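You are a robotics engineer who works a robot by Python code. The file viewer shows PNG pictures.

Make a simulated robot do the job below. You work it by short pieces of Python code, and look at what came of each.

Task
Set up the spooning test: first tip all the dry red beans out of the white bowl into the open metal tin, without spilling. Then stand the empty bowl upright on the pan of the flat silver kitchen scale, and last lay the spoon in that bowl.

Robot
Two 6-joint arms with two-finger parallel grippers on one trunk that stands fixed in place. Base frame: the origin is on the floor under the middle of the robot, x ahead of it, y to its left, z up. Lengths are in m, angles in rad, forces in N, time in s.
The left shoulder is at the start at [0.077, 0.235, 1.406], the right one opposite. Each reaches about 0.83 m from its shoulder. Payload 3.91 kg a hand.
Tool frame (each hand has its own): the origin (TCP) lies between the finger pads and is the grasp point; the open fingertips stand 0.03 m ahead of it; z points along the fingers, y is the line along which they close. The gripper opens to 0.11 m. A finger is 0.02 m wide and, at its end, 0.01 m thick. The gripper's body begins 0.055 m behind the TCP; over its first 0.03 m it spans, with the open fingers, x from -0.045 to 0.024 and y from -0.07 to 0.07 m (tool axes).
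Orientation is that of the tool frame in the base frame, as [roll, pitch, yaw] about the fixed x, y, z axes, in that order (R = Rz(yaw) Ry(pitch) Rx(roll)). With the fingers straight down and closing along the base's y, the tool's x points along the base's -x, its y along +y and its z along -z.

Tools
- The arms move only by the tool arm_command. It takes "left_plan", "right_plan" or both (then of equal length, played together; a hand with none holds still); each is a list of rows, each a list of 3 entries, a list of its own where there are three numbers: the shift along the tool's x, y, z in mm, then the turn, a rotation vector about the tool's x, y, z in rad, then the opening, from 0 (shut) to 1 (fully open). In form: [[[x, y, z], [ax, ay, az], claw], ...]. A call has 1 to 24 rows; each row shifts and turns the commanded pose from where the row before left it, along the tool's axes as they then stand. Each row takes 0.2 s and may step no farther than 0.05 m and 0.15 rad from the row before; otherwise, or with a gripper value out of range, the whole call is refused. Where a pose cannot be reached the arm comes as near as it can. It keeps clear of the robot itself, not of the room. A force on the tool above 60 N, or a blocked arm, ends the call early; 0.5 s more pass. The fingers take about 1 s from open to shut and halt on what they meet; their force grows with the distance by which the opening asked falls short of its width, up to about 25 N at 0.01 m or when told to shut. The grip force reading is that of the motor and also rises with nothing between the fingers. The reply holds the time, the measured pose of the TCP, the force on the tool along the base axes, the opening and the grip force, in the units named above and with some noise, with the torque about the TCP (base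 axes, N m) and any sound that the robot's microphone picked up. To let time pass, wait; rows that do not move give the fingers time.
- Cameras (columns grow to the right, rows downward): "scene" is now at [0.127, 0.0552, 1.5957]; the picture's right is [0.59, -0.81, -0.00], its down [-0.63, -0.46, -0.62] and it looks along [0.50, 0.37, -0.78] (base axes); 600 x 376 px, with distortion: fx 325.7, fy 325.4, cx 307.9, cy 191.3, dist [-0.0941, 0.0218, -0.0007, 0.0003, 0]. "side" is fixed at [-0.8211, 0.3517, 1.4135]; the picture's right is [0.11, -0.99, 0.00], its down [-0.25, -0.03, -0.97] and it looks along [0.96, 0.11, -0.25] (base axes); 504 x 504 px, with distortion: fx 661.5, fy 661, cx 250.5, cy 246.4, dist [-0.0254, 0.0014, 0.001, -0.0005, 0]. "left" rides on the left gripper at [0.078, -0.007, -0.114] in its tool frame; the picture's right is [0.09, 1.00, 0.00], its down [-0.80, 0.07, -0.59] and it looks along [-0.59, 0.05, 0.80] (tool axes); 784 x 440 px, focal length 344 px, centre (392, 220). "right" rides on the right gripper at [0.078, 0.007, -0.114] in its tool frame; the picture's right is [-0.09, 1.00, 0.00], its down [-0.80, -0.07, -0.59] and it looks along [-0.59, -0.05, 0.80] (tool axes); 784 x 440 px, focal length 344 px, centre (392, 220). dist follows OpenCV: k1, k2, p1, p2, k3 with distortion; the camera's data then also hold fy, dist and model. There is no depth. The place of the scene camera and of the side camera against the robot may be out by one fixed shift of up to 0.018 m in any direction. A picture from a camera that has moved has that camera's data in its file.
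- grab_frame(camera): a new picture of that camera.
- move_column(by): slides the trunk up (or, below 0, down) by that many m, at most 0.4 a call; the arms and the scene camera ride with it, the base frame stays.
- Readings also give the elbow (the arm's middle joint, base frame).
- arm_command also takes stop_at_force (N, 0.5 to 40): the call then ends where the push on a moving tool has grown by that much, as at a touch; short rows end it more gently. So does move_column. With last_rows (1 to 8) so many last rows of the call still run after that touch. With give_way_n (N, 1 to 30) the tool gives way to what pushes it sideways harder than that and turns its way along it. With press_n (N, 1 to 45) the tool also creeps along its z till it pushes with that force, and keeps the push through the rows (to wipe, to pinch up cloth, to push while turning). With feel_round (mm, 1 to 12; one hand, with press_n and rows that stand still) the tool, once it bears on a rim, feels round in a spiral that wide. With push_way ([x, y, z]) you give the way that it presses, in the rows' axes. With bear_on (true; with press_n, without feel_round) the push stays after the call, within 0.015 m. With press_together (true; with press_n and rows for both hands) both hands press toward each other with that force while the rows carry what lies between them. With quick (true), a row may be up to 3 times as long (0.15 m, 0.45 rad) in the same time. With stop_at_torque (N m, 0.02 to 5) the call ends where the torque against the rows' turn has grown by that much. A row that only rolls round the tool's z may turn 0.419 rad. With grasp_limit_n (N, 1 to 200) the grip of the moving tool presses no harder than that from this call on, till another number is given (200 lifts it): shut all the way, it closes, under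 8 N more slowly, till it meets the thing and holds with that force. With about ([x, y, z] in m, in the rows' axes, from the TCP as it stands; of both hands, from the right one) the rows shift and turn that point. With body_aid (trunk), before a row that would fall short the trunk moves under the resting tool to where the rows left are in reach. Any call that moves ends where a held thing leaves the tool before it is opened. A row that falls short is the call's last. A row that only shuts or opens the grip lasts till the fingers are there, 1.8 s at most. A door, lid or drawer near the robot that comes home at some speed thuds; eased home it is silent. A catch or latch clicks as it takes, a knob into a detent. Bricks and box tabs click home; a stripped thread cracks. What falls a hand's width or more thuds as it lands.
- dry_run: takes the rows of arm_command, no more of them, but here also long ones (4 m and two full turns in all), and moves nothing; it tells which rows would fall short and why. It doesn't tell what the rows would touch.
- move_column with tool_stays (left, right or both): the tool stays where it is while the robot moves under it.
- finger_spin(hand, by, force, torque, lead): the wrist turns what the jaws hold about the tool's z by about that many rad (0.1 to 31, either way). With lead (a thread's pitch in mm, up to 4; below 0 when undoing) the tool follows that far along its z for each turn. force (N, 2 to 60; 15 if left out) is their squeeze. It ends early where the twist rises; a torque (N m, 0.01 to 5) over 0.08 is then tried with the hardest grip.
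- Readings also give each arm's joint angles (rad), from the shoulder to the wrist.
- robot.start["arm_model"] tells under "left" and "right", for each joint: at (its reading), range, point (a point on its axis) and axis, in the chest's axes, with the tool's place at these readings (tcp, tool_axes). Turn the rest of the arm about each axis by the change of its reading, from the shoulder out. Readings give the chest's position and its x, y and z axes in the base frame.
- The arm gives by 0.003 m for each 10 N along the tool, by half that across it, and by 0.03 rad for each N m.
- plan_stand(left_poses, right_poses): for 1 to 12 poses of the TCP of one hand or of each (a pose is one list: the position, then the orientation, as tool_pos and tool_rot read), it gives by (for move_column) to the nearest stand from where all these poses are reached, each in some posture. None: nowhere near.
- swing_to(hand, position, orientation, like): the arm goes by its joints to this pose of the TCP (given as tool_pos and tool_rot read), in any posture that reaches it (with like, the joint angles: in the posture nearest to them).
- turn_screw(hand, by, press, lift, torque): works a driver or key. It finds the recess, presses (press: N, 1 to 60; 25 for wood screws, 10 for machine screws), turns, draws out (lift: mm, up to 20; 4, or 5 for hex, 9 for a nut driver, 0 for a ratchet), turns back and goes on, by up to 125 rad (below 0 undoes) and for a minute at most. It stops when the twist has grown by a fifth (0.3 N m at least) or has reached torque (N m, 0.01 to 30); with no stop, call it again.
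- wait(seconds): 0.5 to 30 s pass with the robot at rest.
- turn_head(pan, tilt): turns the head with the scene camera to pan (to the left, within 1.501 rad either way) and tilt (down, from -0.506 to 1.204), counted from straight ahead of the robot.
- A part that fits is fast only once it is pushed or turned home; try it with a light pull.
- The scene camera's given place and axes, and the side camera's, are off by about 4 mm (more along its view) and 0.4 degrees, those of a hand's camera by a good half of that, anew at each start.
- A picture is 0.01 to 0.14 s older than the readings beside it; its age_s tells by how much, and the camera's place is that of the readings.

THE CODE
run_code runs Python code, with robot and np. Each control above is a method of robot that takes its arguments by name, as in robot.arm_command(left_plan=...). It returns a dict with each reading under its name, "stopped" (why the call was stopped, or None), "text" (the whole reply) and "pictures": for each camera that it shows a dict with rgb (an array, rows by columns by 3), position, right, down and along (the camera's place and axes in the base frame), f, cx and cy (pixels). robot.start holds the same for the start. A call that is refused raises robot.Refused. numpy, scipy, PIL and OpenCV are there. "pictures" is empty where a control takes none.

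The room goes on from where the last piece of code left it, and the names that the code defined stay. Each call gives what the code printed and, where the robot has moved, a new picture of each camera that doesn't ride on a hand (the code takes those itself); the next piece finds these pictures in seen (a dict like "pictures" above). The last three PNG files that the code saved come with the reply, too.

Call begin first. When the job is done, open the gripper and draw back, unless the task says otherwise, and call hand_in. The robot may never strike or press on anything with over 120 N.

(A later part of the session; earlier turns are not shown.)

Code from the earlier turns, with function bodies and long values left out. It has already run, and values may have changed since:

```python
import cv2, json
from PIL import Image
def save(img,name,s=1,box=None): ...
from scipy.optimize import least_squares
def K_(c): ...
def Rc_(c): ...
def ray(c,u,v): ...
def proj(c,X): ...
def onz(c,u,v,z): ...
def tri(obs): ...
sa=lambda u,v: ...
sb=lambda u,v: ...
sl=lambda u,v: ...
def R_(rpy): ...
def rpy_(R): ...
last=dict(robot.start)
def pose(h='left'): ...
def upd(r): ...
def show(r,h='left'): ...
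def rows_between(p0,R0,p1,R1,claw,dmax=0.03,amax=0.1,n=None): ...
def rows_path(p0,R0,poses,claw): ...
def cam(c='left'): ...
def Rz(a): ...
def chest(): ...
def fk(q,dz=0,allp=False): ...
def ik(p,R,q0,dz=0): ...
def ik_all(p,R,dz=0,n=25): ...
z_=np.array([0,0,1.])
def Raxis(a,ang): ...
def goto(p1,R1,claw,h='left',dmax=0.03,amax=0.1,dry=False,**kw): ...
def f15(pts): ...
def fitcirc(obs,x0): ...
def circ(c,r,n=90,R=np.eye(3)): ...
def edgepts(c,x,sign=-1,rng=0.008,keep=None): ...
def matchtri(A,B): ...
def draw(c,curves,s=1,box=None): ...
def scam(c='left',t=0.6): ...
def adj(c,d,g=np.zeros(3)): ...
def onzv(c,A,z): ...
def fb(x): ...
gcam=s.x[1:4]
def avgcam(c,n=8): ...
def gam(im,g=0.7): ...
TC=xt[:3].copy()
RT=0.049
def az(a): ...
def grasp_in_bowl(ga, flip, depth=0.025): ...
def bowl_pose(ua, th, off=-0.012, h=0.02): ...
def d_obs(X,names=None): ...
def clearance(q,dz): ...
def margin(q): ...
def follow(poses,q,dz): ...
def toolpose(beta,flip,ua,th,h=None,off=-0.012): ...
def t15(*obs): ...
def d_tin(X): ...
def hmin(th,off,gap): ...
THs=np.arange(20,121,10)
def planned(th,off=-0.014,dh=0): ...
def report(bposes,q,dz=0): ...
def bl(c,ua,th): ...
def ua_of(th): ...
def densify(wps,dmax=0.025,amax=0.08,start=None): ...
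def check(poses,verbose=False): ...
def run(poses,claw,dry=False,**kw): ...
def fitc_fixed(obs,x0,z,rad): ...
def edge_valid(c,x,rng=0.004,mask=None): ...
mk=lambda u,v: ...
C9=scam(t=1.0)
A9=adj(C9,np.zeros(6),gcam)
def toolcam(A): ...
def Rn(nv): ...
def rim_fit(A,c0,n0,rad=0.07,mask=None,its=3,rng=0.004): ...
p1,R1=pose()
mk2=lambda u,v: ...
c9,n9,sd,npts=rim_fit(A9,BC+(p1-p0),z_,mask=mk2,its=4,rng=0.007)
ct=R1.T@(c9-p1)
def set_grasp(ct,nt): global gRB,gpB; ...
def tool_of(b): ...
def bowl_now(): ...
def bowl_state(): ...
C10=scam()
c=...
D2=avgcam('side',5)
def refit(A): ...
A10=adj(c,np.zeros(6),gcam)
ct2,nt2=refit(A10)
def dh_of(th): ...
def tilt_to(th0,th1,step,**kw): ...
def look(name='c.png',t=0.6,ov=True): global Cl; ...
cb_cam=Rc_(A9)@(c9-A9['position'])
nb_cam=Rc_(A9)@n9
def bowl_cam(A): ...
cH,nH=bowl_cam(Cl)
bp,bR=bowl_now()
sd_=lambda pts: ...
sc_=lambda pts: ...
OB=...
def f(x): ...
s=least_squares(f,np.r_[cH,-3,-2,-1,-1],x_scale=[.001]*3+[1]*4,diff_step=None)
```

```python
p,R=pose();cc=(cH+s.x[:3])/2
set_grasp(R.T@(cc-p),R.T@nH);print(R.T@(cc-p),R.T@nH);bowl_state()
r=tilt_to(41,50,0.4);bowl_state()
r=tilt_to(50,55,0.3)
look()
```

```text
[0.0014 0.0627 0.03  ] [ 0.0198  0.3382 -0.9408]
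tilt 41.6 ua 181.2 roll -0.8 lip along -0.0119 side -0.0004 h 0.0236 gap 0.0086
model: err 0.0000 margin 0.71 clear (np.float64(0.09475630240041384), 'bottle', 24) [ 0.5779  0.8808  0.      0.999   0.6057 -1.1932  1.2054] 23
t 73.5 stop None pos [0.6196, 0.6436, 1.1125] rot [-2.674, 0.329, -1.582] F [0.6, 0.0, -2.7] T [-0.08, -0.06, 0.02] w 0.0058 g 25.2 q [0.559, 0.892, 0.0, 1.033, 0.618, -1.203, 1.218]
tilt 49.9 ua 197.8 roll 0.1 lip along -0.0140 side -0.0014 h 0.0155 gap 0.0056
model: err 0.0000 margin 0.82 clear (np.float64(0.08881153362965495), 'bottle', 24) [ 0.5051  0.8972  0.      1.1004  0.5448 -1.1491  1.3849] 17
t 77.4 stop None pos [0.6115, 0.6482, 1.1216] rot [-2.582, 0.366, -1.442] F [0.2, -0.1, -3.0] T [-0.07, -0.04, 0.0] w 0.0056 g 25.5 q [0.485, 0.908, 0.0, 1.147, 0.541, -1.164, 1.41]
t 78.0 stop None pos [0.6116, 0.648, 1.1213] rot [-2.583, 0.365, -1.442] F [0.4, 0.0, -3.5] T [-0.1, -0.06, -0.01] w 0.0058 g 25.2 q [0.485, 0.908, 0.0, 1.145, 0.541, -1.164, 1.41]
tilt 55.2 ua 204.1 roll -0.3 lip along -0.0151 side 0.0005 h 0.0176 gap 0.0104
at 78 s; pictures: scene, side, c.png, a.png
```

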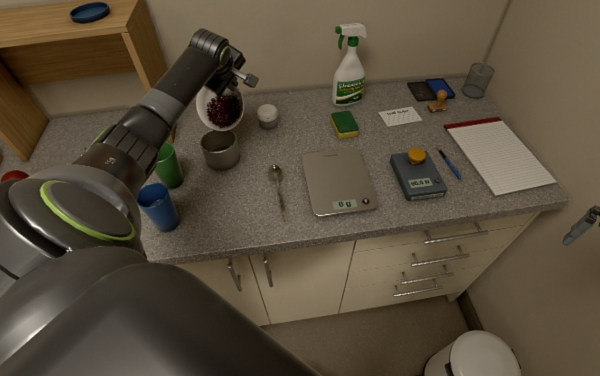

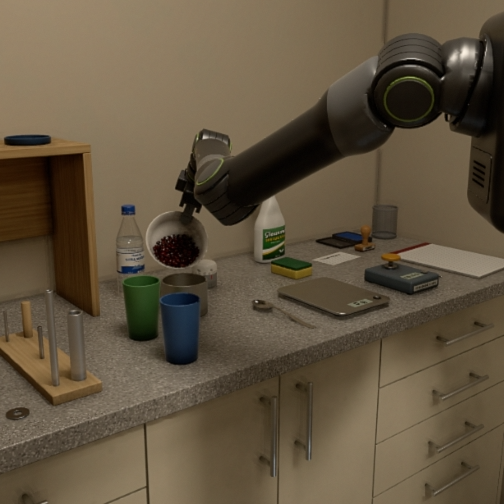

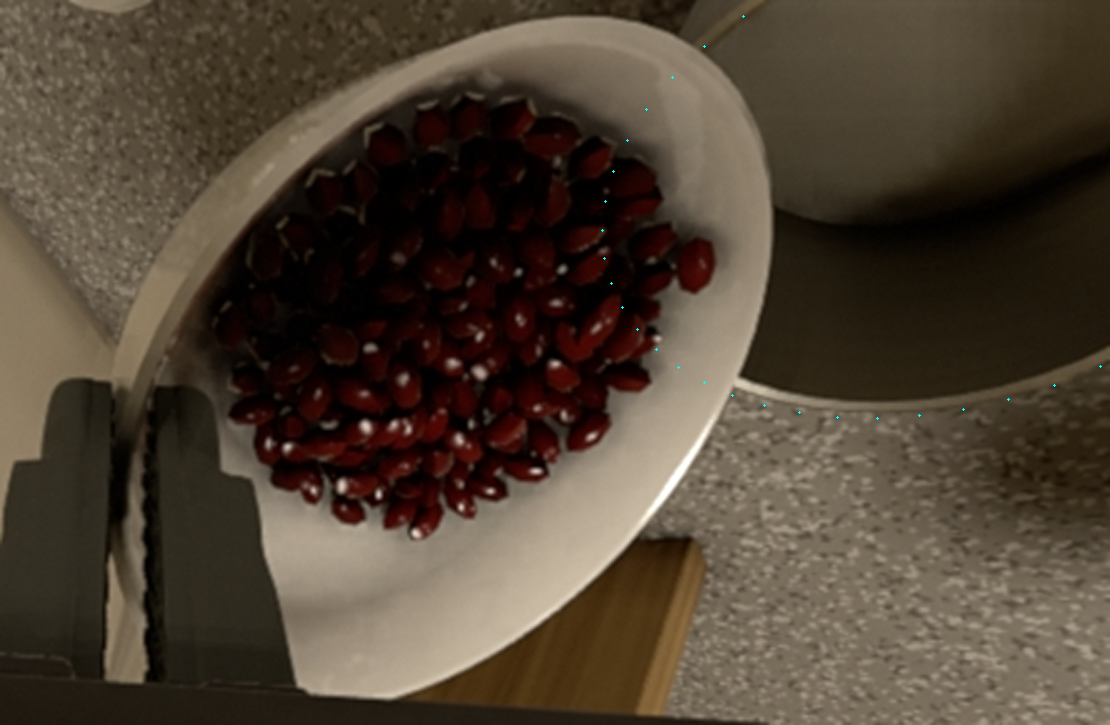

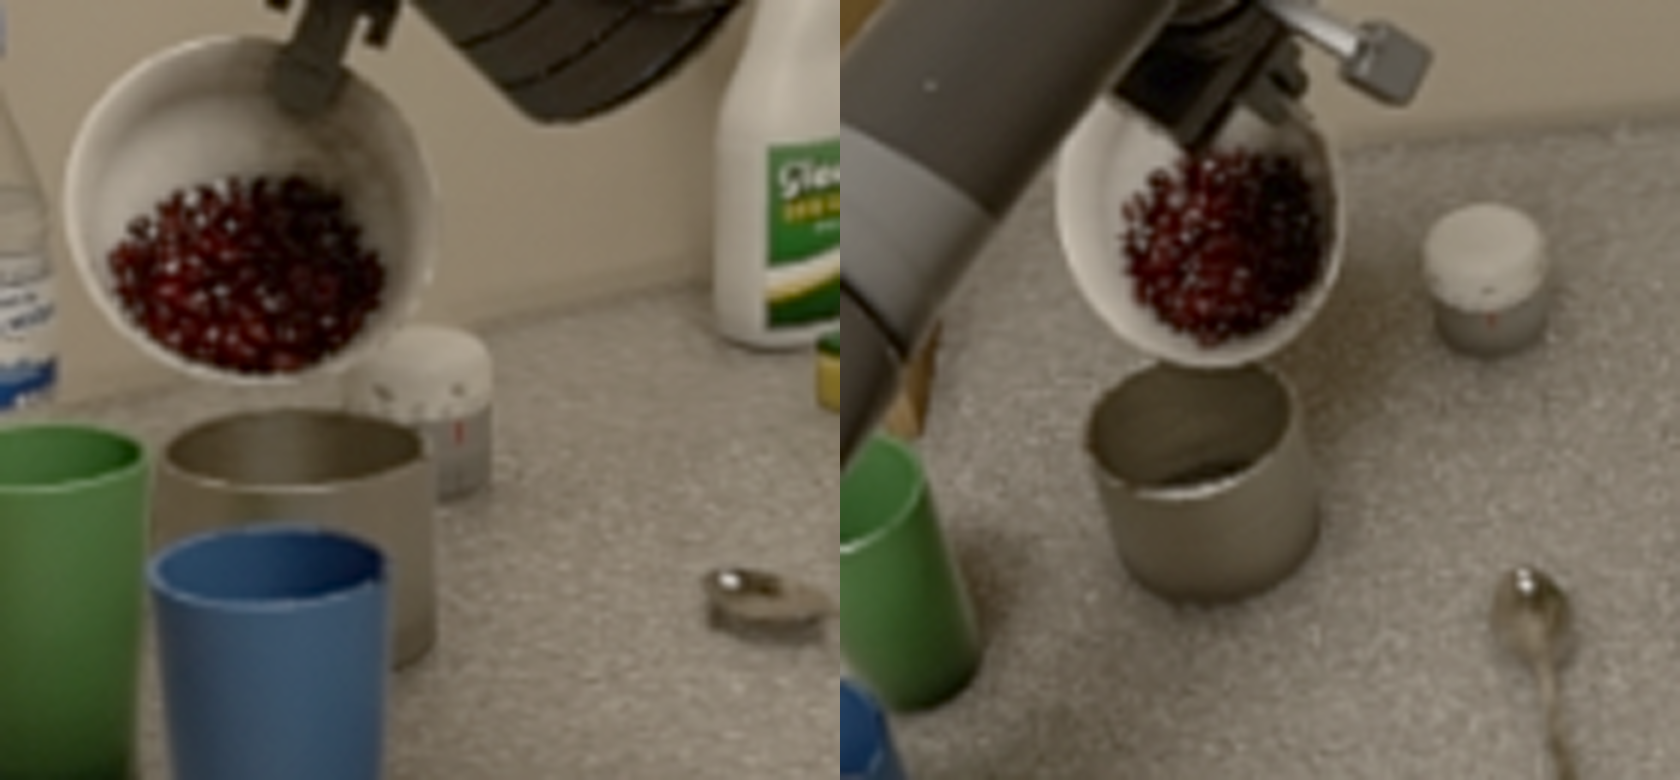

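```python
OFF=-0.011
Hs2=np.array([hmin(th,OFF,0.006) for th in THs]);print(Hs2)
def planned(th,off=None,dh=0):
    return bowl_pose(np.radians(ua_of(th)),np.radians(th),OFF,np.interp(th,THs,Hs2)+dh)
r=tilt_to(55,61,0.25);bowl_state();print(r['text'] if 'sound' in r['text'] else '')
r=tilt_to(61,66,0.22)
look()
```

```text
[ 0.0365  0.03    0.0225  0.016   0.01    0.004  -0.002  -0.0085 -0.009  -0.0085 -0.007 ]
model: err 0.0000 margin 0.86 clear (np.float64(0.09036667432069258), 'bottle', 24) [ 0.3935  0.9143  0.      1.2435  0.4855 -1.0836  1.5435] 24
t 83.0 stop None pos [0.5963, 0.6448, 1.1192] rot [-2.479, 0.38, -1.357] F [0.1, -0.3, -3.1] T [-0.09, -0.02, 0.01] w 0.0058 g 24.6 q [0.375, 0.923, 0.0, 1.278, 0.489, -1.098, 1.569]
tilt 60.8 ua 206.8 roll 0.3 lip along -0.0097 side 0.0018 h 0.0089 gap 0.0061

model: err 0.0000 margin 0.93 clear (np.float64(0.09373298653997196), 'bottle', 24) [ 0.3203  0.919   0.      1.3343  0.4041 -1.033   1.6735] 23
t 87.9 stop None pos [0.5876, 0.6425, 1.1203] rot [-2.381, 0.41, -1.295] F [-0.3, 0.6, -2.7] T [-0.1, -0.06, -0.02] w 0.0057 g 25.1 q [0.3, 0.929, 0.0, 1.367, 0.401, -1.038, 1.689]
t 88.5 stop None pos [0.5875, 0.6428, 1.1203] rot [-2.383, 0.411, -1.294] F [0.3, -0.2, -2.5] T [-0.11, -0.06, 0.02] w 0.0057 g 25.1 q [0.3, 0.929, 0.0, 1.367, 0.401, -1.038, 1.689]
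tilt 66.1 ua 208.3 roll -0.2 lip along -0.0116 side -0.0000 h 0.0054 gap 0.0051
at 89 s; pictures: scene, side, c.png, a.png
```

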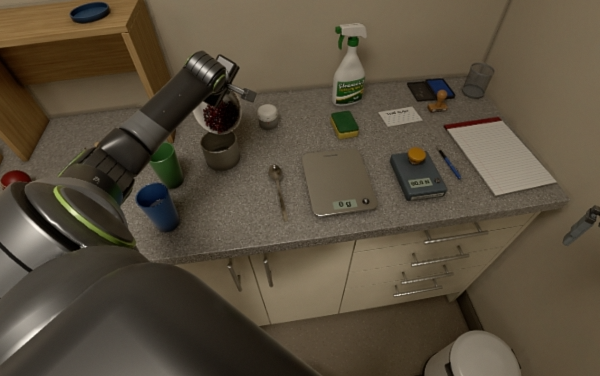

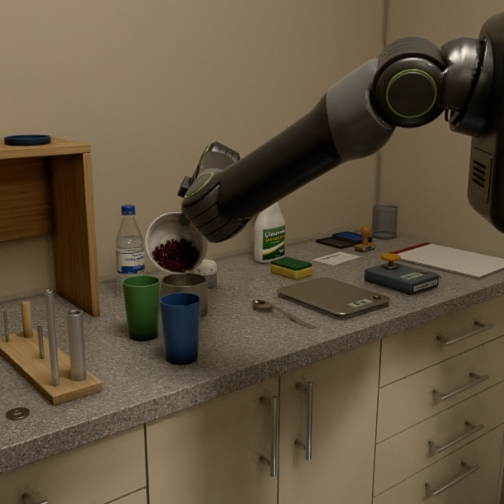

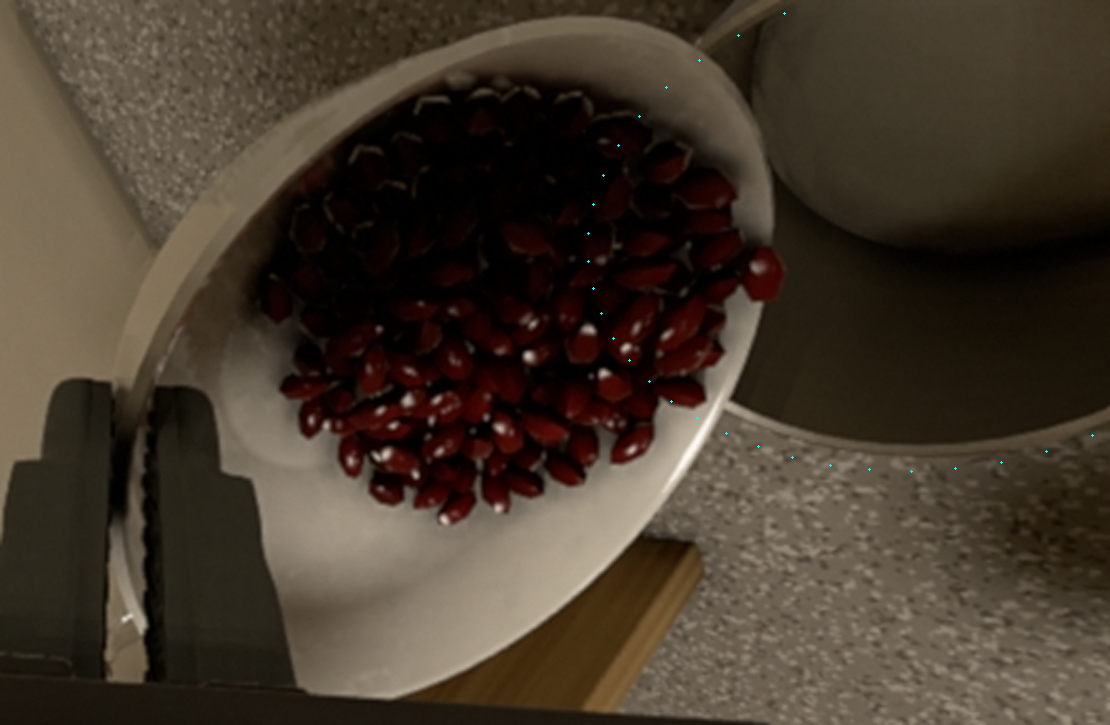

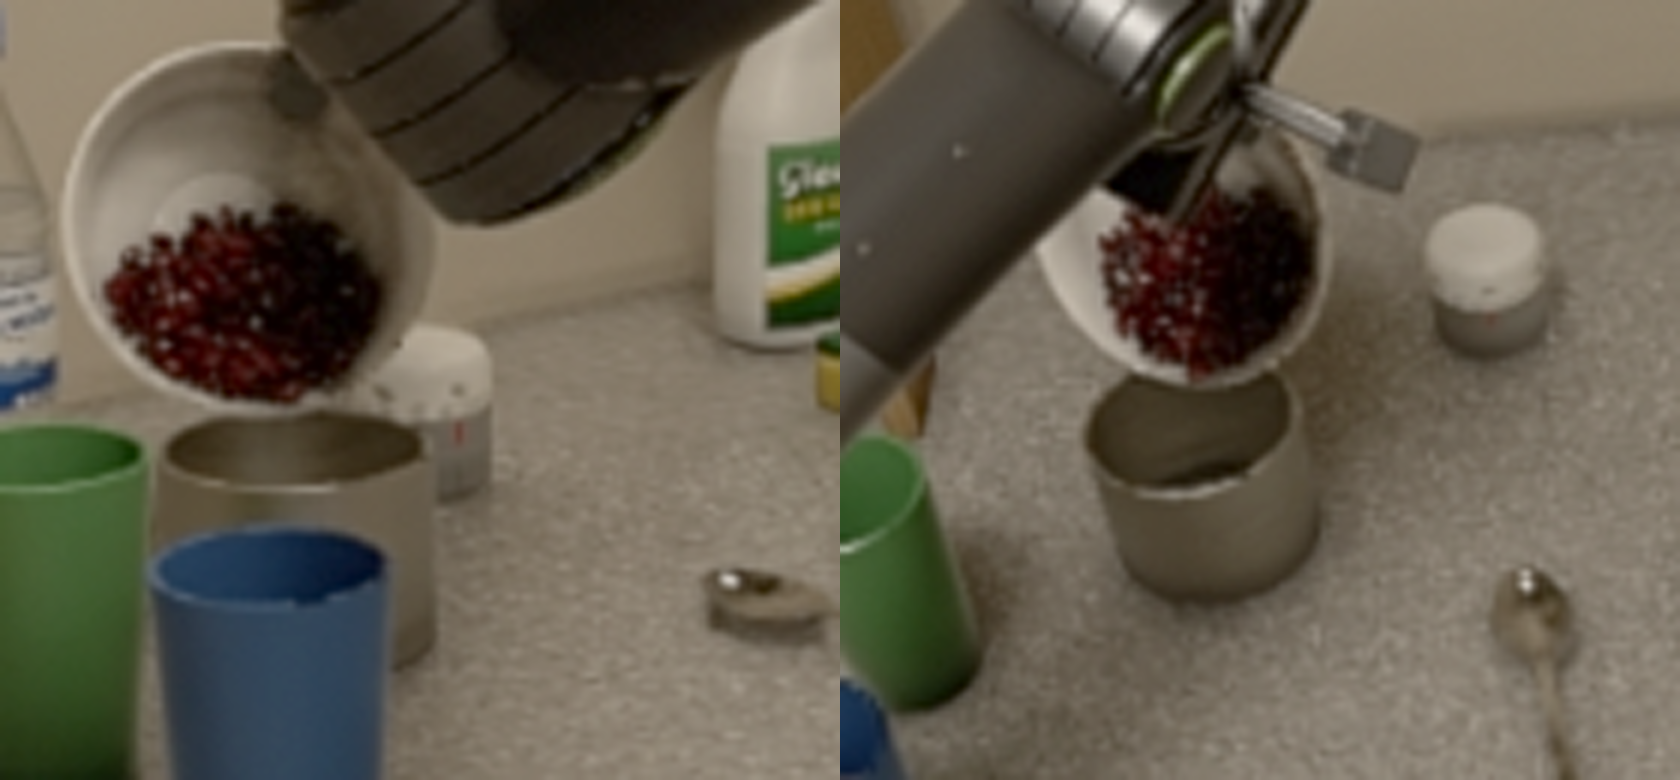

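```python
cH,nH=bowl_cam(Cl);bp,bR=bowl_now()
u_=az(np.radians(208.3));l_=np.cross(z_,u_)
OB=[(seen['side'],sd_([(61,220),(85,130),(150,65),(240,42),(437,225),(415,320),(350,393),(260,415),(170,392),(95,325)]),sd_([(156,455),(200,420),(390,422),(435,455),(400,481),(300,493),(200,484)])),
    (seen['scene'],sc_([(1040,260),(1080,332),(1140,375),(1200,387),(1270,365),(1315,310),(1333,240),(1315,170)]),sc_([(1086,432),(1115,378),(1297,410),(1275,462),(1220,495),(1160,502),(1105,478)]))]
s=least_squares(f,np.r_[cH,-3,-2,-1,-1],x_scale=[.001]*3+[1]*4);print('fixed cams',s.x,np.sqrt(np.mean(np.square(s.fun))))
B=np.array([u_,l_,z_])
print('model',B@(bp-TC),'hand',B@(cH-TC),'fixed',B@(s.x[:3]-TC))
h25=lambda pts:[(340+(u+.5)/2.5-.5,(v+.5)/2.5-.5) for u,v in pts]
tp=h25([(730,410),(800,440),(870,454),(940,457),(1020,448),(1100,422),(700,38),(738,0)])
for zz in (0.988,0.991):
    xx,sd=fitc_fixed([(Cl,tp)],TC[:2],zz,0.0495);print(xx,sd,B@(xx[:3]-TC))
# bean centroid / extent in the side view
def redmask(im):
    im=im.astype(int);return (im[...,0]>1.6*im[...,1]+4)&(im[...,0]>1.5*im[...,2]+4)
```

```text
fixed cams [ 0.5572  0.6633  1.0651 -4.2569  0.2247 -1.1502  0.2643] 0.3871201287385186
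model [-0.0399  0.0002  0.0694] hand [-0.0408  0.0005  0.0693] fixed [-0.042  -0.0027  0.0742]
[0.5218 0.6373 0.988  0.0495] 0.0007557180490687207 [ 0.0016  0.0034 -0.0029]
[0.522  0.6345 0.991  0.0495] 0.0005834513414677784 [0.0027 0.0059 0.0001]
at 89 s; pictures: none, as the robot has not moved
```

```python
TC0=TC.copy()
TC=TC0+0.002*u_+0.0035*l_-0.0025*z_
OFF=-0.009
Hs2=np.array([hmin(th,OFF,0.006) for th in THs]);print(Hs2)
r=run(densify([tool_of(planned(66))],dmax=0.001),0);bowl_state()
r=tilt_to(66,70,0.17);bowl_state()
look('b.png')
r=tilt_to(70,74,0.17)
look()
```

```text
[ 0.0365  0.03    0.0225  0.0155  0.0095  0.003  -0.0035 -0.0085 -0.0095 -0.0085 -0.007 ]
model: err 0.0000 margin 0.97 clear (np.float64(0.09897324018256178), 'bottle', 24) [ 0.3101  0.9111  0.      1.3515  0.3914 -1.0384  1.686 ] 6
t 90.0 stop None pos [0.5842, 0.6397, 1.1192] rot [-2.384, 0.407, -1.295] F [-0.4, 0.2, -2.8] T [-0.1, -0.02, 0.0] w 0.0055 g 25.3 q [0.291, 0.925, 0.0, 1.381, 0.398, -1.042, 1.702]
tilt 66.0 ua 208.2 roll -0.0 lip along -0.0090 side -0.0019 h 0.0067 gap 0.0071
model: err 0.0000 margin 0.97 clear (np.float64(0.10332949678884841), 'bottle', 24) [ 0.2575  0.9071  0.      1.4133  0.3054 -1.0038  1.7911] 24
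t 95.3 stop None pos [0.5765, 0.6342, 1.1181] rot [-2.305, 0.416, -1.228] F [-0.6, 0.8, -3.1] T [-0.1, 0.01, -0.02] w 0.0055 g 24.4 q [0.239, 0.916, 0.0, 1.449, 0.3, -1.014, 1.819]
tilt 70.2 ua 210.3 roll 0.3 lip along -0.0078 side 0.0016 h 0.0023 gap 0.0061
t 95.9 stop None pos [0.5766, 0.6345, 1.1176] rot [-2.305, 0.416, -1.228] F [1.1, -0.3, -2.9] T [-0.1, -0.04, 0.03] w 0.0055 g 25.1 q [0.239, 0.915, 0.0, 1.447, 0.3, -1.012, 1.819]
tilt 70.2 ua 210.3 roll 0.3 lip along -0.0080 side 0.0014 h 0.0018 gap 0.0055
model: err 0.0000 margin 1.01 clear (np.float64(0.10625793919468557), 'green', 8) [ 0.2071  0.8992  0.      1.4676  0.2133 -0.9671  1.8878] 24
t 101.0 stop None pos [0.5714, 0.6328, 1.1201] rot [-2.239, 0.437, -1.186] F [0.3, 0.1, -2.8] T [-0.11, -0.03, 0.01] w 0.0055 g 25.1 q [0.197, 0.909, 0.0, 1.492, 0.216, -0.983, 1.897]
t 101.6 stop None pos [0.5716, 0.6327, 1.1201] rot [-2.239, 0.437, -1.188] F [-0.4, -0.3, -2.8] T [-0.04, 0.02, 0.01] w 0.0055 g 25.2 q [0.197, 0.909, 0.0, 1.492, 0.216, -0.983, 1.897]
tilt 73.8 ua 211.0 roll -0.3 lip along -0.0104 side -0.0004 h 0.0025 gap 0.0071
at 102 s; pictures: scene, side, b.png, c.png, a.png
```

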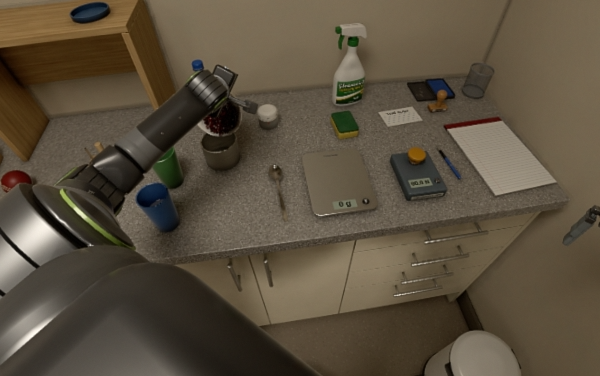

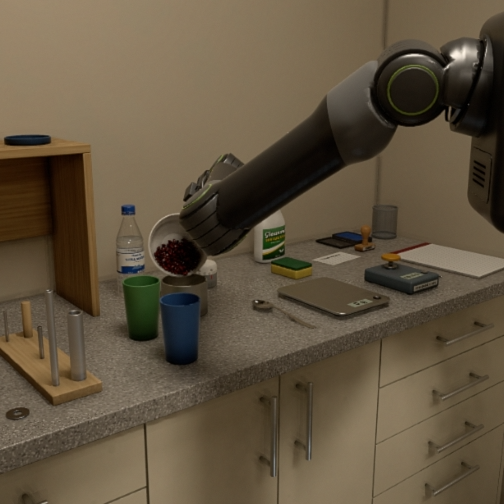

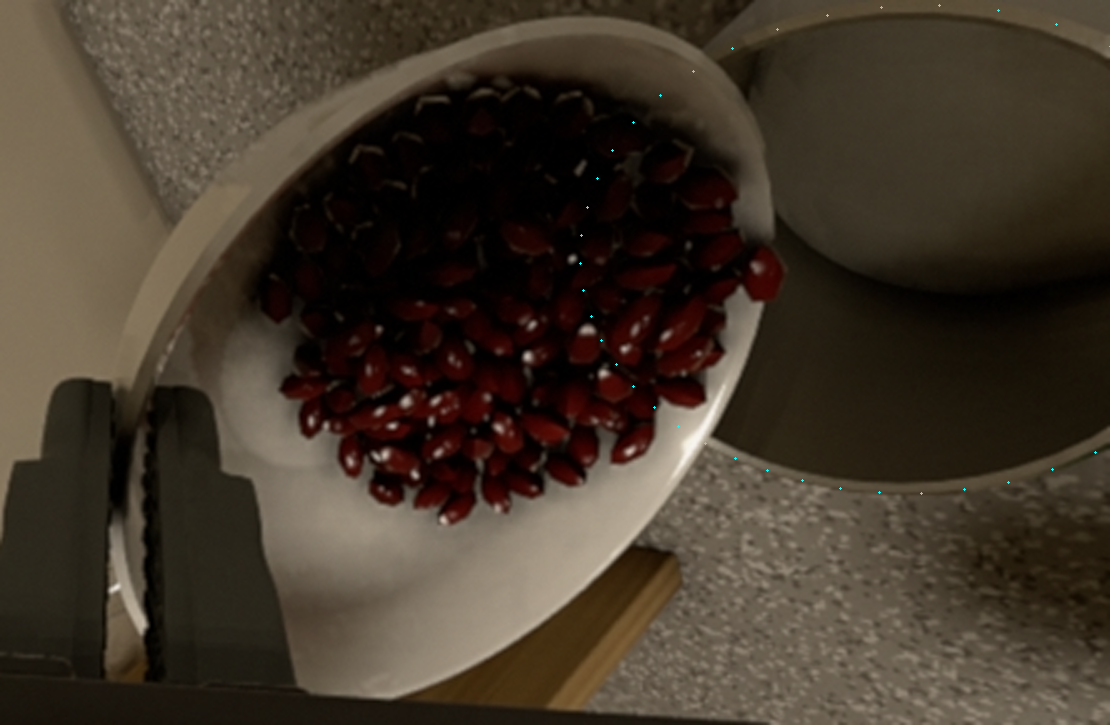

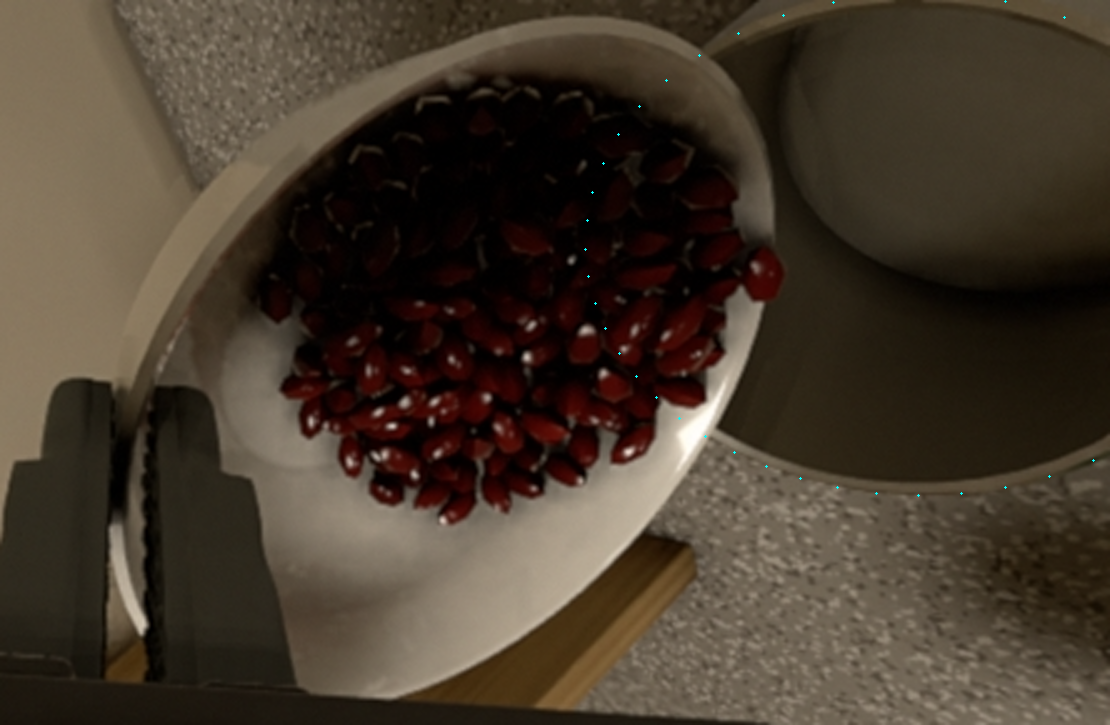

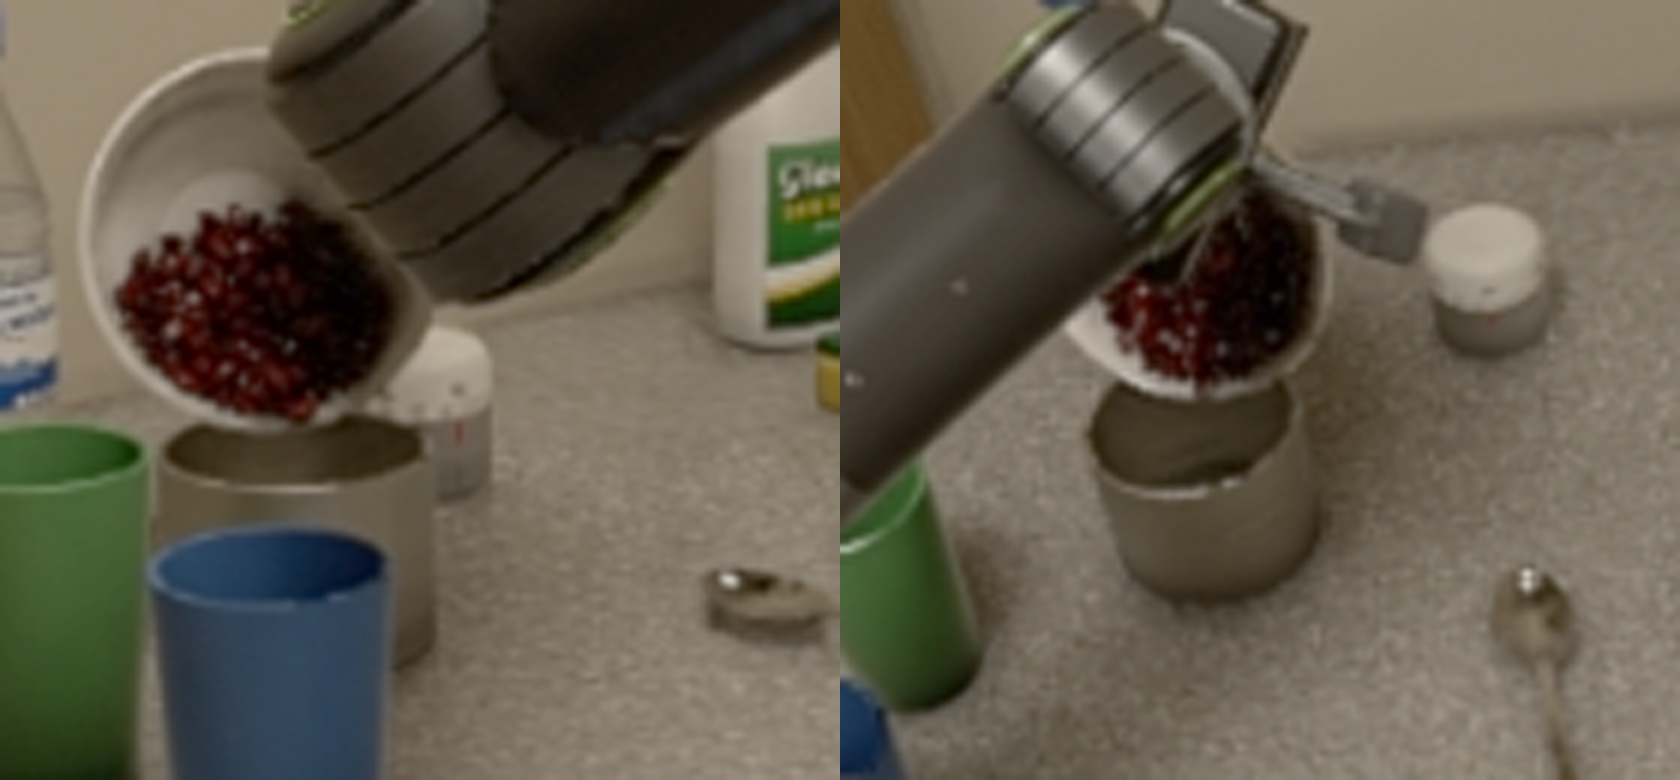

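```python
def rock(seq,**kw):
    return run([tool_of(planned(t)) for t in seq],0,**kw)
r=rock([73,71.5,73,74,72,74,72,74,74,74])
look(t=1.0)
```

```text
model: err 0.0000 margin 1.02 clear (np.float64(0.10625796028290489), 'green', 8) [ 0.2096  0.8966  0.      1.4637  0.2117 -0.9656  1.8858] 10
t 103.9 stop None pos [0.5703, 0.631, 1.1197] rot [-2.23, 0.43, -1.183] F [0.1, -0.4, -2.7] T [-0.09, -0.01, 0.04] w 0.0055 g 25.2 q [0.19, 0.908, 0.0, 1.503, 0.208, -0.981, 1.909]
t 104.9 stop None pos [0.5703, 0.631, 1.1195] rot [-2.23, 0.43, -1.183] F [0.2, -1.0, -3.2] T [-0.12, 0.0, -0.02] w 0.0055 g 24.8 q [0.19, 0.908, 0.0, 1.503, 0.208, -0.981, 1.909]
tilt 74.2 ua 211.0 roll 0.2 lip along -0.0093 side 0.0015 h 0.0014 gap 0.0068
at 105 s; pictures: scene, side, c.png, a.png
```

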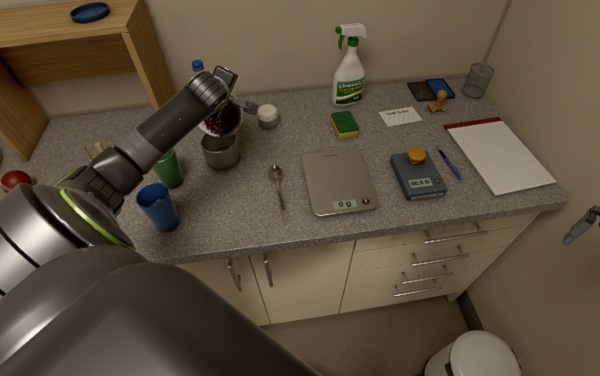

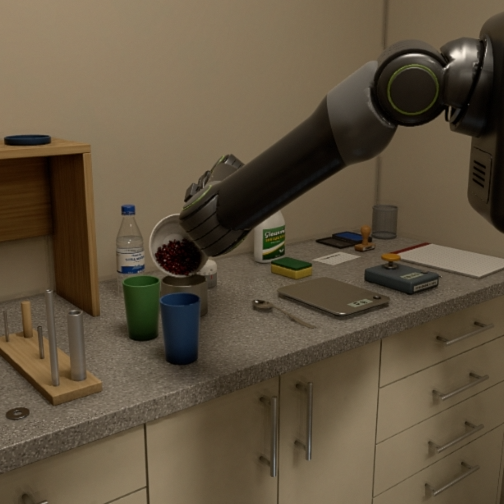

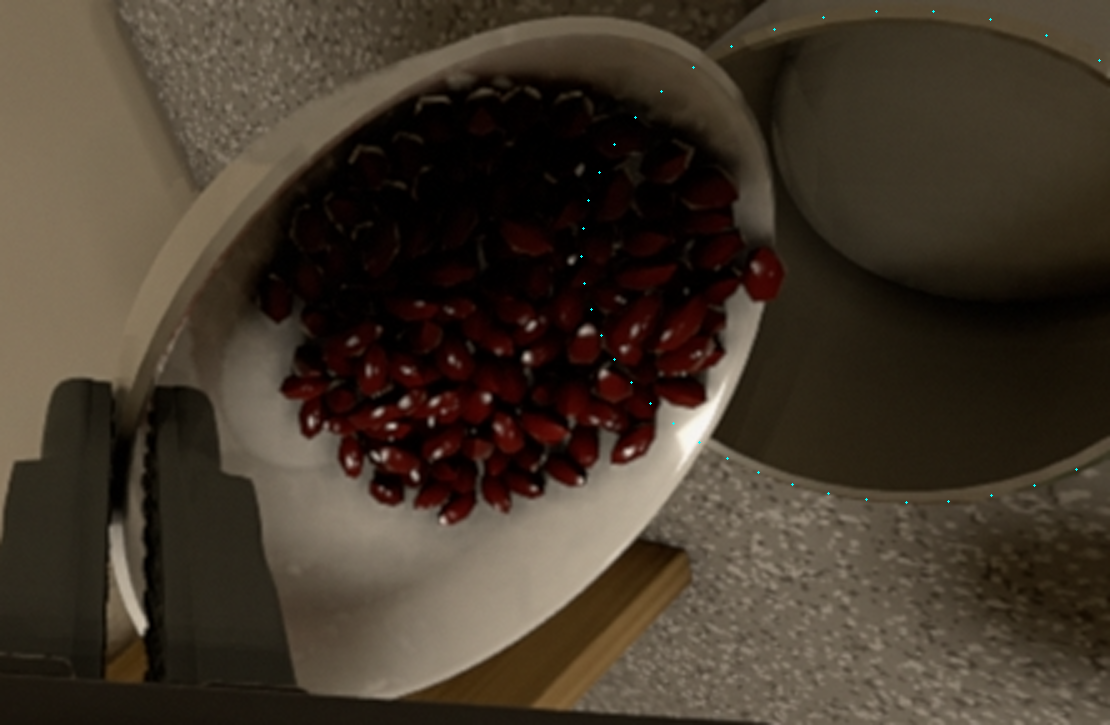

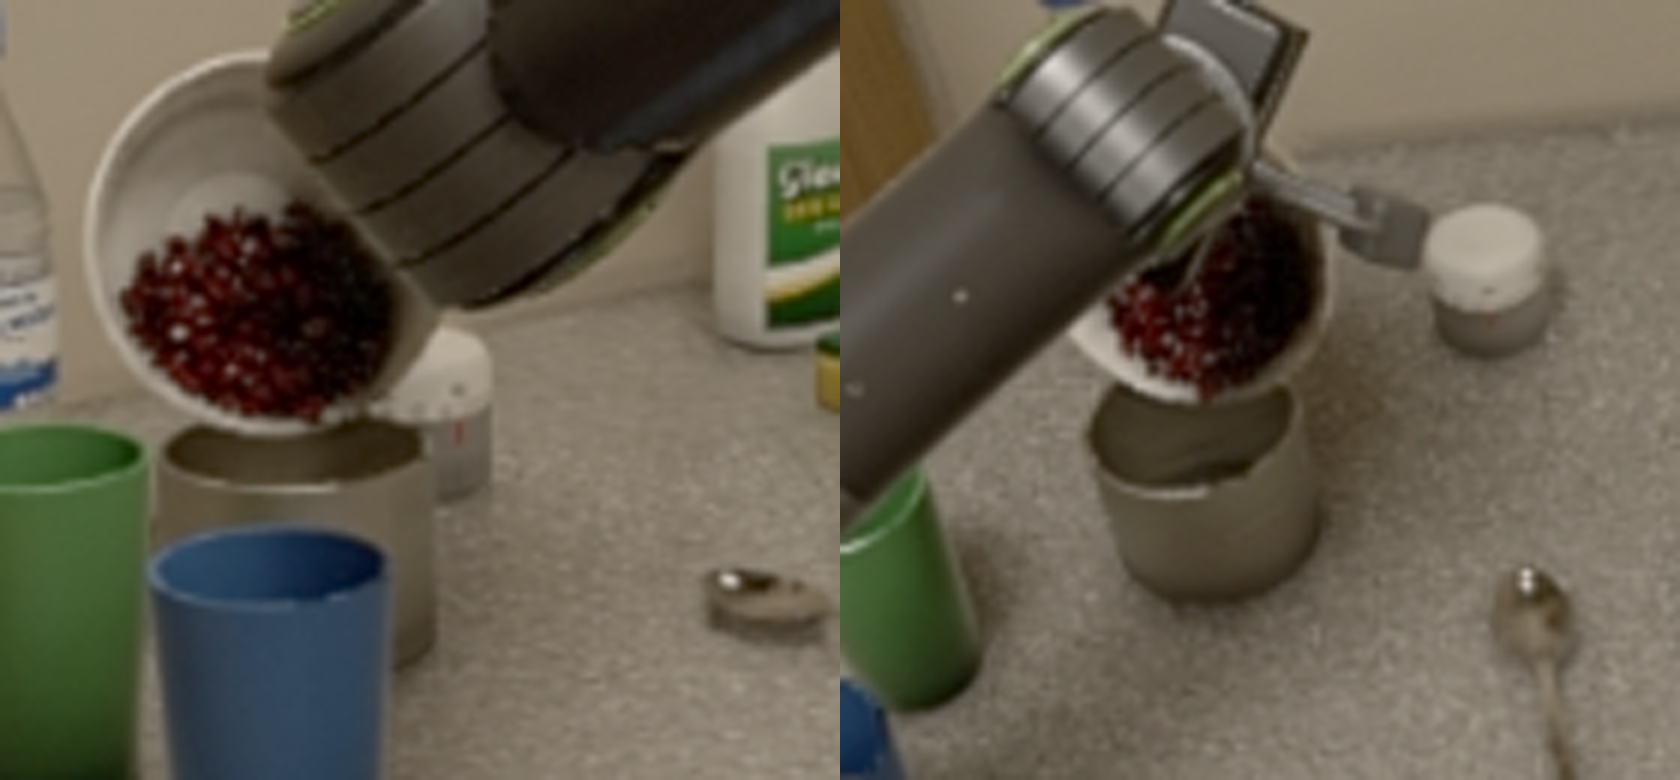

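```python
TC=TC-0.002*z_
def shake(th,amp=0.0025,n=4,th0=None):
    u=az(np.radians(ua_of(th)));b=planned(th);seq=[]
    if th0 is not None: seq+=[tool_of(planned(t)) for t in np.linspace(th0,th,9)[1:]]
    for i in range(n): seq+=[tool_of((b[0]+u*amp,b[1])),tool_of((b[0]-u*amp,b[1]))]
    seq+=[tool_of(b)]*3
    return run(seq,0)
def nred(A): return int(redmask(A['rgb'][0:230,440:660]).sum())
ref=Cl['rgb'][20:220,440:640].astype(float)
for th0,th in ((74,74),(74,76),(76,78)):
    r=shake(th,th0=th0);c=scam();d=np.abs(cv2.GaussianBlur(c['rgb'][20:220,440:640].astype(float)-ref,(0,0),2))[110:,:].mean();print(th,d,nred(c))
    if d>8: break
look()
```

```text
model: err 0.0000 margin 1.04 clear (np.float64(0.10391401061999488), 'green', 8) [ 0.2086  0.8932  0.      1.4603  0.2084 -0.9613  1.8859] 19
t 108.8 stop None pos [0.5688, 0.6306, 1.1136] rot [-2.23, 0.43, -1.183] F [-0.5, -0.5, -2.5] T [-0.13, 0.02, -0.02] w 0.0056 g 25.0 q [0.183, 0.906, 0.0, 1.497, 0.204, -0.969, 1.913]
74 23.033289290712176 15694
t 110.0 stop None pos [0.5689, 0.6308, 1.1135] rot [-2.23, 0.43, -1.183] F [-0.6, -0.1, -2.5] T [-0.12, -0.04, 0.0] w 0.0059 g 25.3 q [0.183, 0.906, 0.0, 1.496, 0.204, -0.969, 1.913]
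tilt 74.2 ua 211.0 roll 0.2 lip along -0.0080 side 0.0010 h -0.0026 gap 0.0040
at 110 s; pictures: scene, side, c.png, a.png
```

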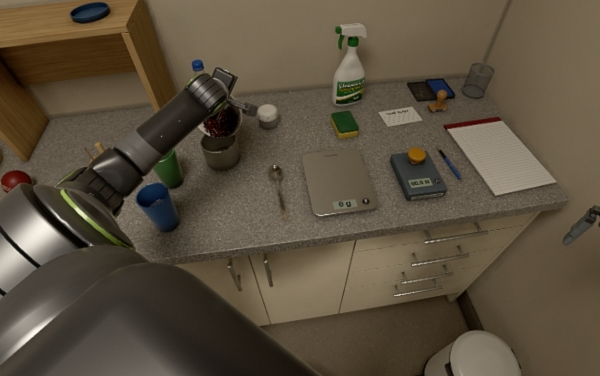

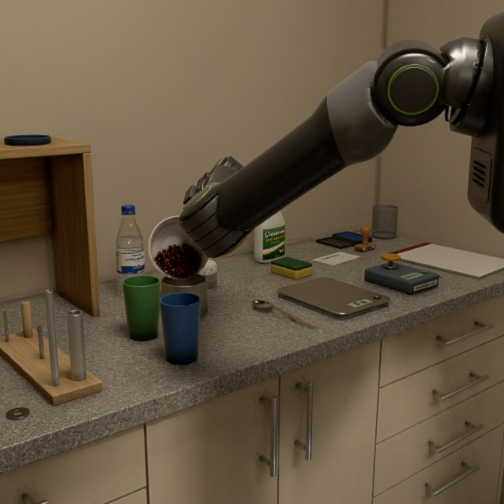

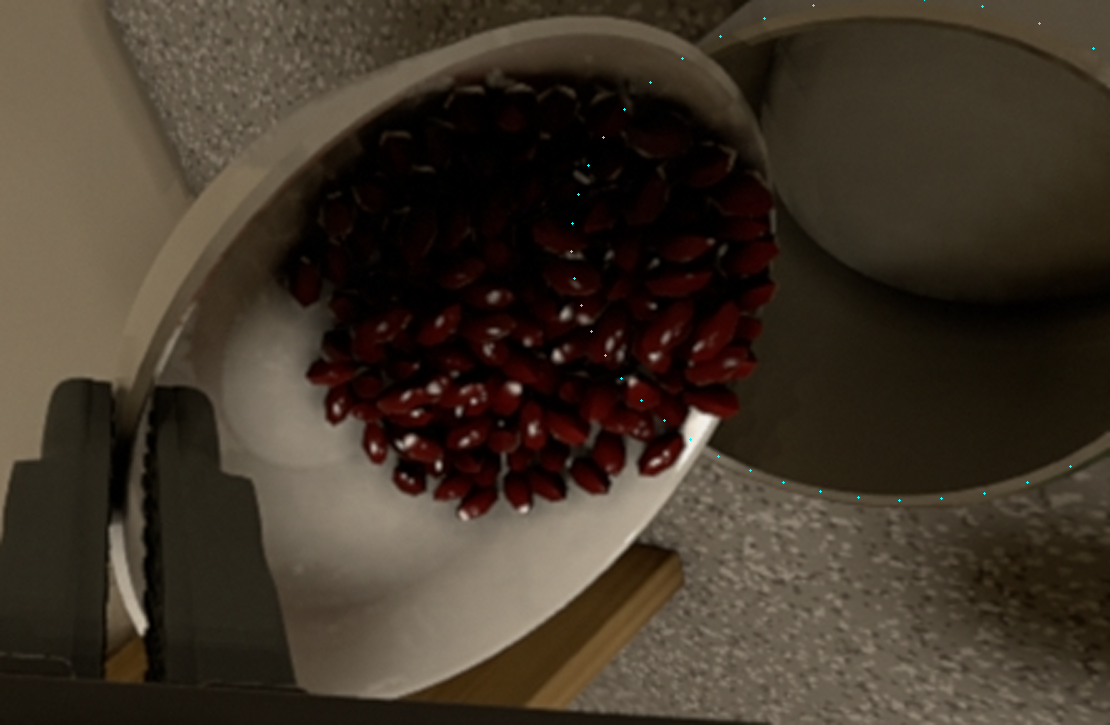

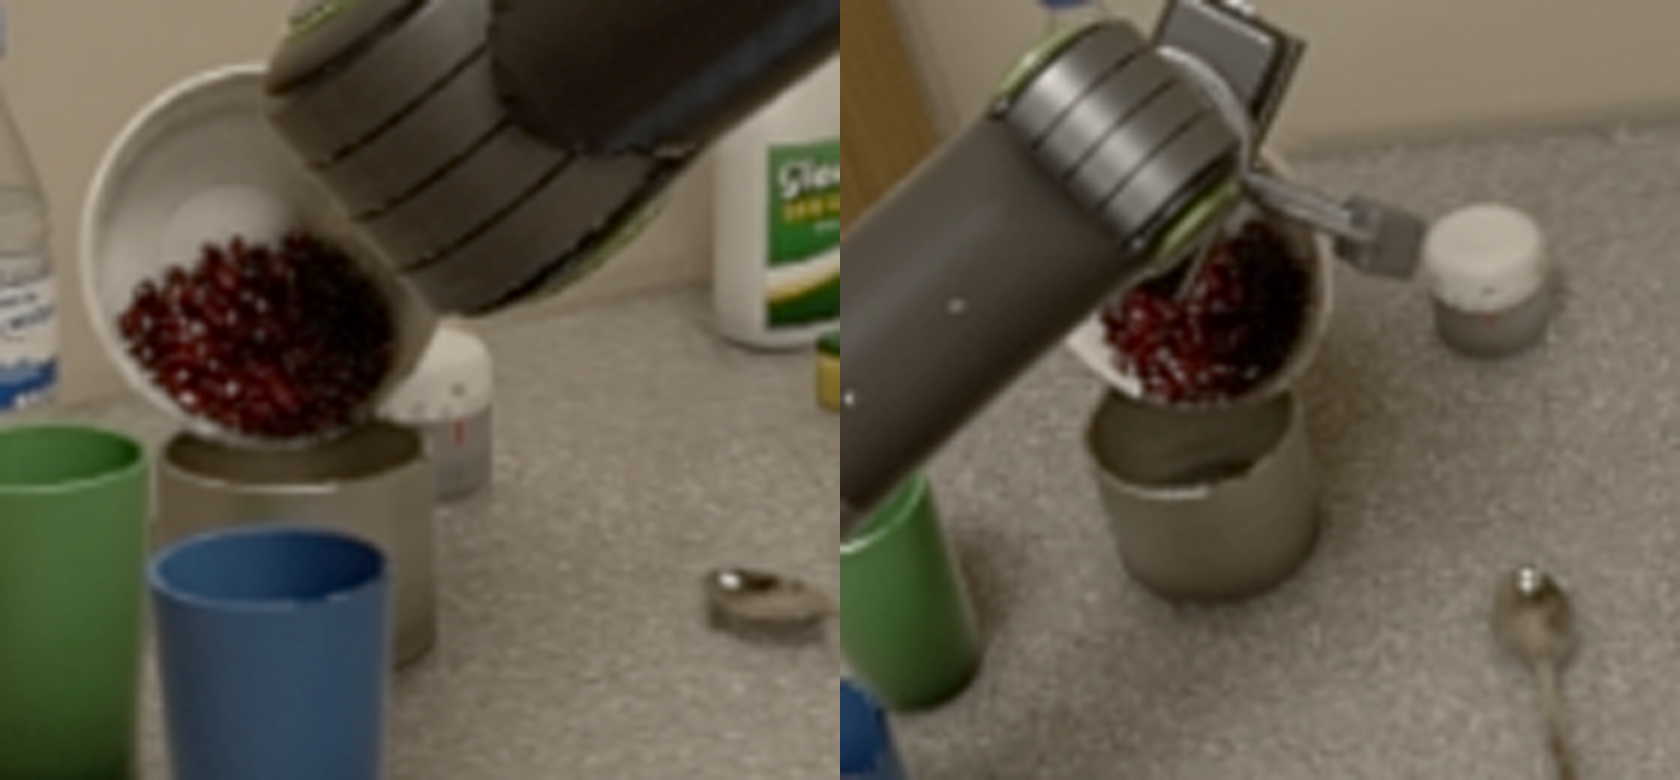

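```python
inner=np.array([(0.0665,0.0),(0.0635,-0.01),(0.0595,-0.02),(0.054,-0.03),(0.043,-0.039),(0.02,-0.044),(0,-0.045)])
def on_inner(A,u,v,lift=0.003):
    c,nv=bowl_cam(A);o,d=ray(A,u,v);ts=np.arange(0.08,0.3,0.0003);X=o+np.outer(ts,d)
    h=(X-c)@nv;rr=np.linalg.norm(X-c-np.outer(h,nv),axis=1)
    ins=(h<0.004)&(rr<np.interp(h,inner[::-1,1],inner[::-1,0],left=0)-lift)
    i=np.where(ins)[0];
    return (X[i[-1]],h[i[-1]]) if len(i) else (X[np.argmin(np.abs(h))],0)
u_=az(np.radians(211));l_=np.cross(z_,u_);B=np.array([u_,l_,z_])
for uv in [(478,502),(518,492),(548,487),(590,476),(660,453),(712,400),(755,258),(745,197),(710,165),(660,135),(610,110),(557,105),(513,103),(468,103),(395,148),(305,280)]:
    X,h=on_inner(Cl,*h25([uv])[0]);print(uv,B@(X-TC),'r %.3f depth %.3f'%(np.hypot(*(X-TC)[:2]),h))
save(gam(Cl['rgb'],0.55),'c.png',1.6)
S=avgcam('scene',5);save(gam(S['rgb']),'a.png',5,(130,80,370,270))
```

```text
(478, 502) [-0.0489 -0.05    0.0377] r 0.070 depth -0.027
(518, 492) [-0.0423 -0.0487  0.031 ] r 0.064 depth -0.022
(548, 487) [-0.0367 -0.0473  0.0272] r 0.060 depth -0.018
(590, 476) [-0.0294 -0.0444  0.0218] r 0.053 depth -0.012
(660, 453) [-0.0176 -0.0373  0.0148] r 0.041 depth -0.003
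(712, 400) [-0.0114 -0.0246  0.0083] r 0.027 depth 0.002
(755, 258) [-0.0088  0.0075  0.0052] r 0.012 depth 0.003
(745, 197) [-0.0105  0.0209  0.0081] r 0.023 depth 0.002
(710, 165) [-0.0158  0.0273  0.0103] r 0.032 depth -0.002
(660, 135) [-0.0221  0.0346  0.015 ] r 0.041 depth -0.007
(610, 110) [-0.0274  0.0415  0.021 ] r 0.050 depth -0.010
(557, 105) [-0.0341  0.0443  0.0255] r 0.056 depth -0.016
(513, 103) [-0.0391  0.0467  0.0303] r 0.061 depth -0.019
(468, 103) [-0.0427  0.0498  0.037 ] r 0.066 depth -0.021
(395, 148) [-0.0571  0.0425  0.0405] r 0.071 depth -0.034
(305, 280) [-0.0712  0.0211  0.0567] r 0.074 depth -0.043
at 110 s; pictures: c.png, a.png
```

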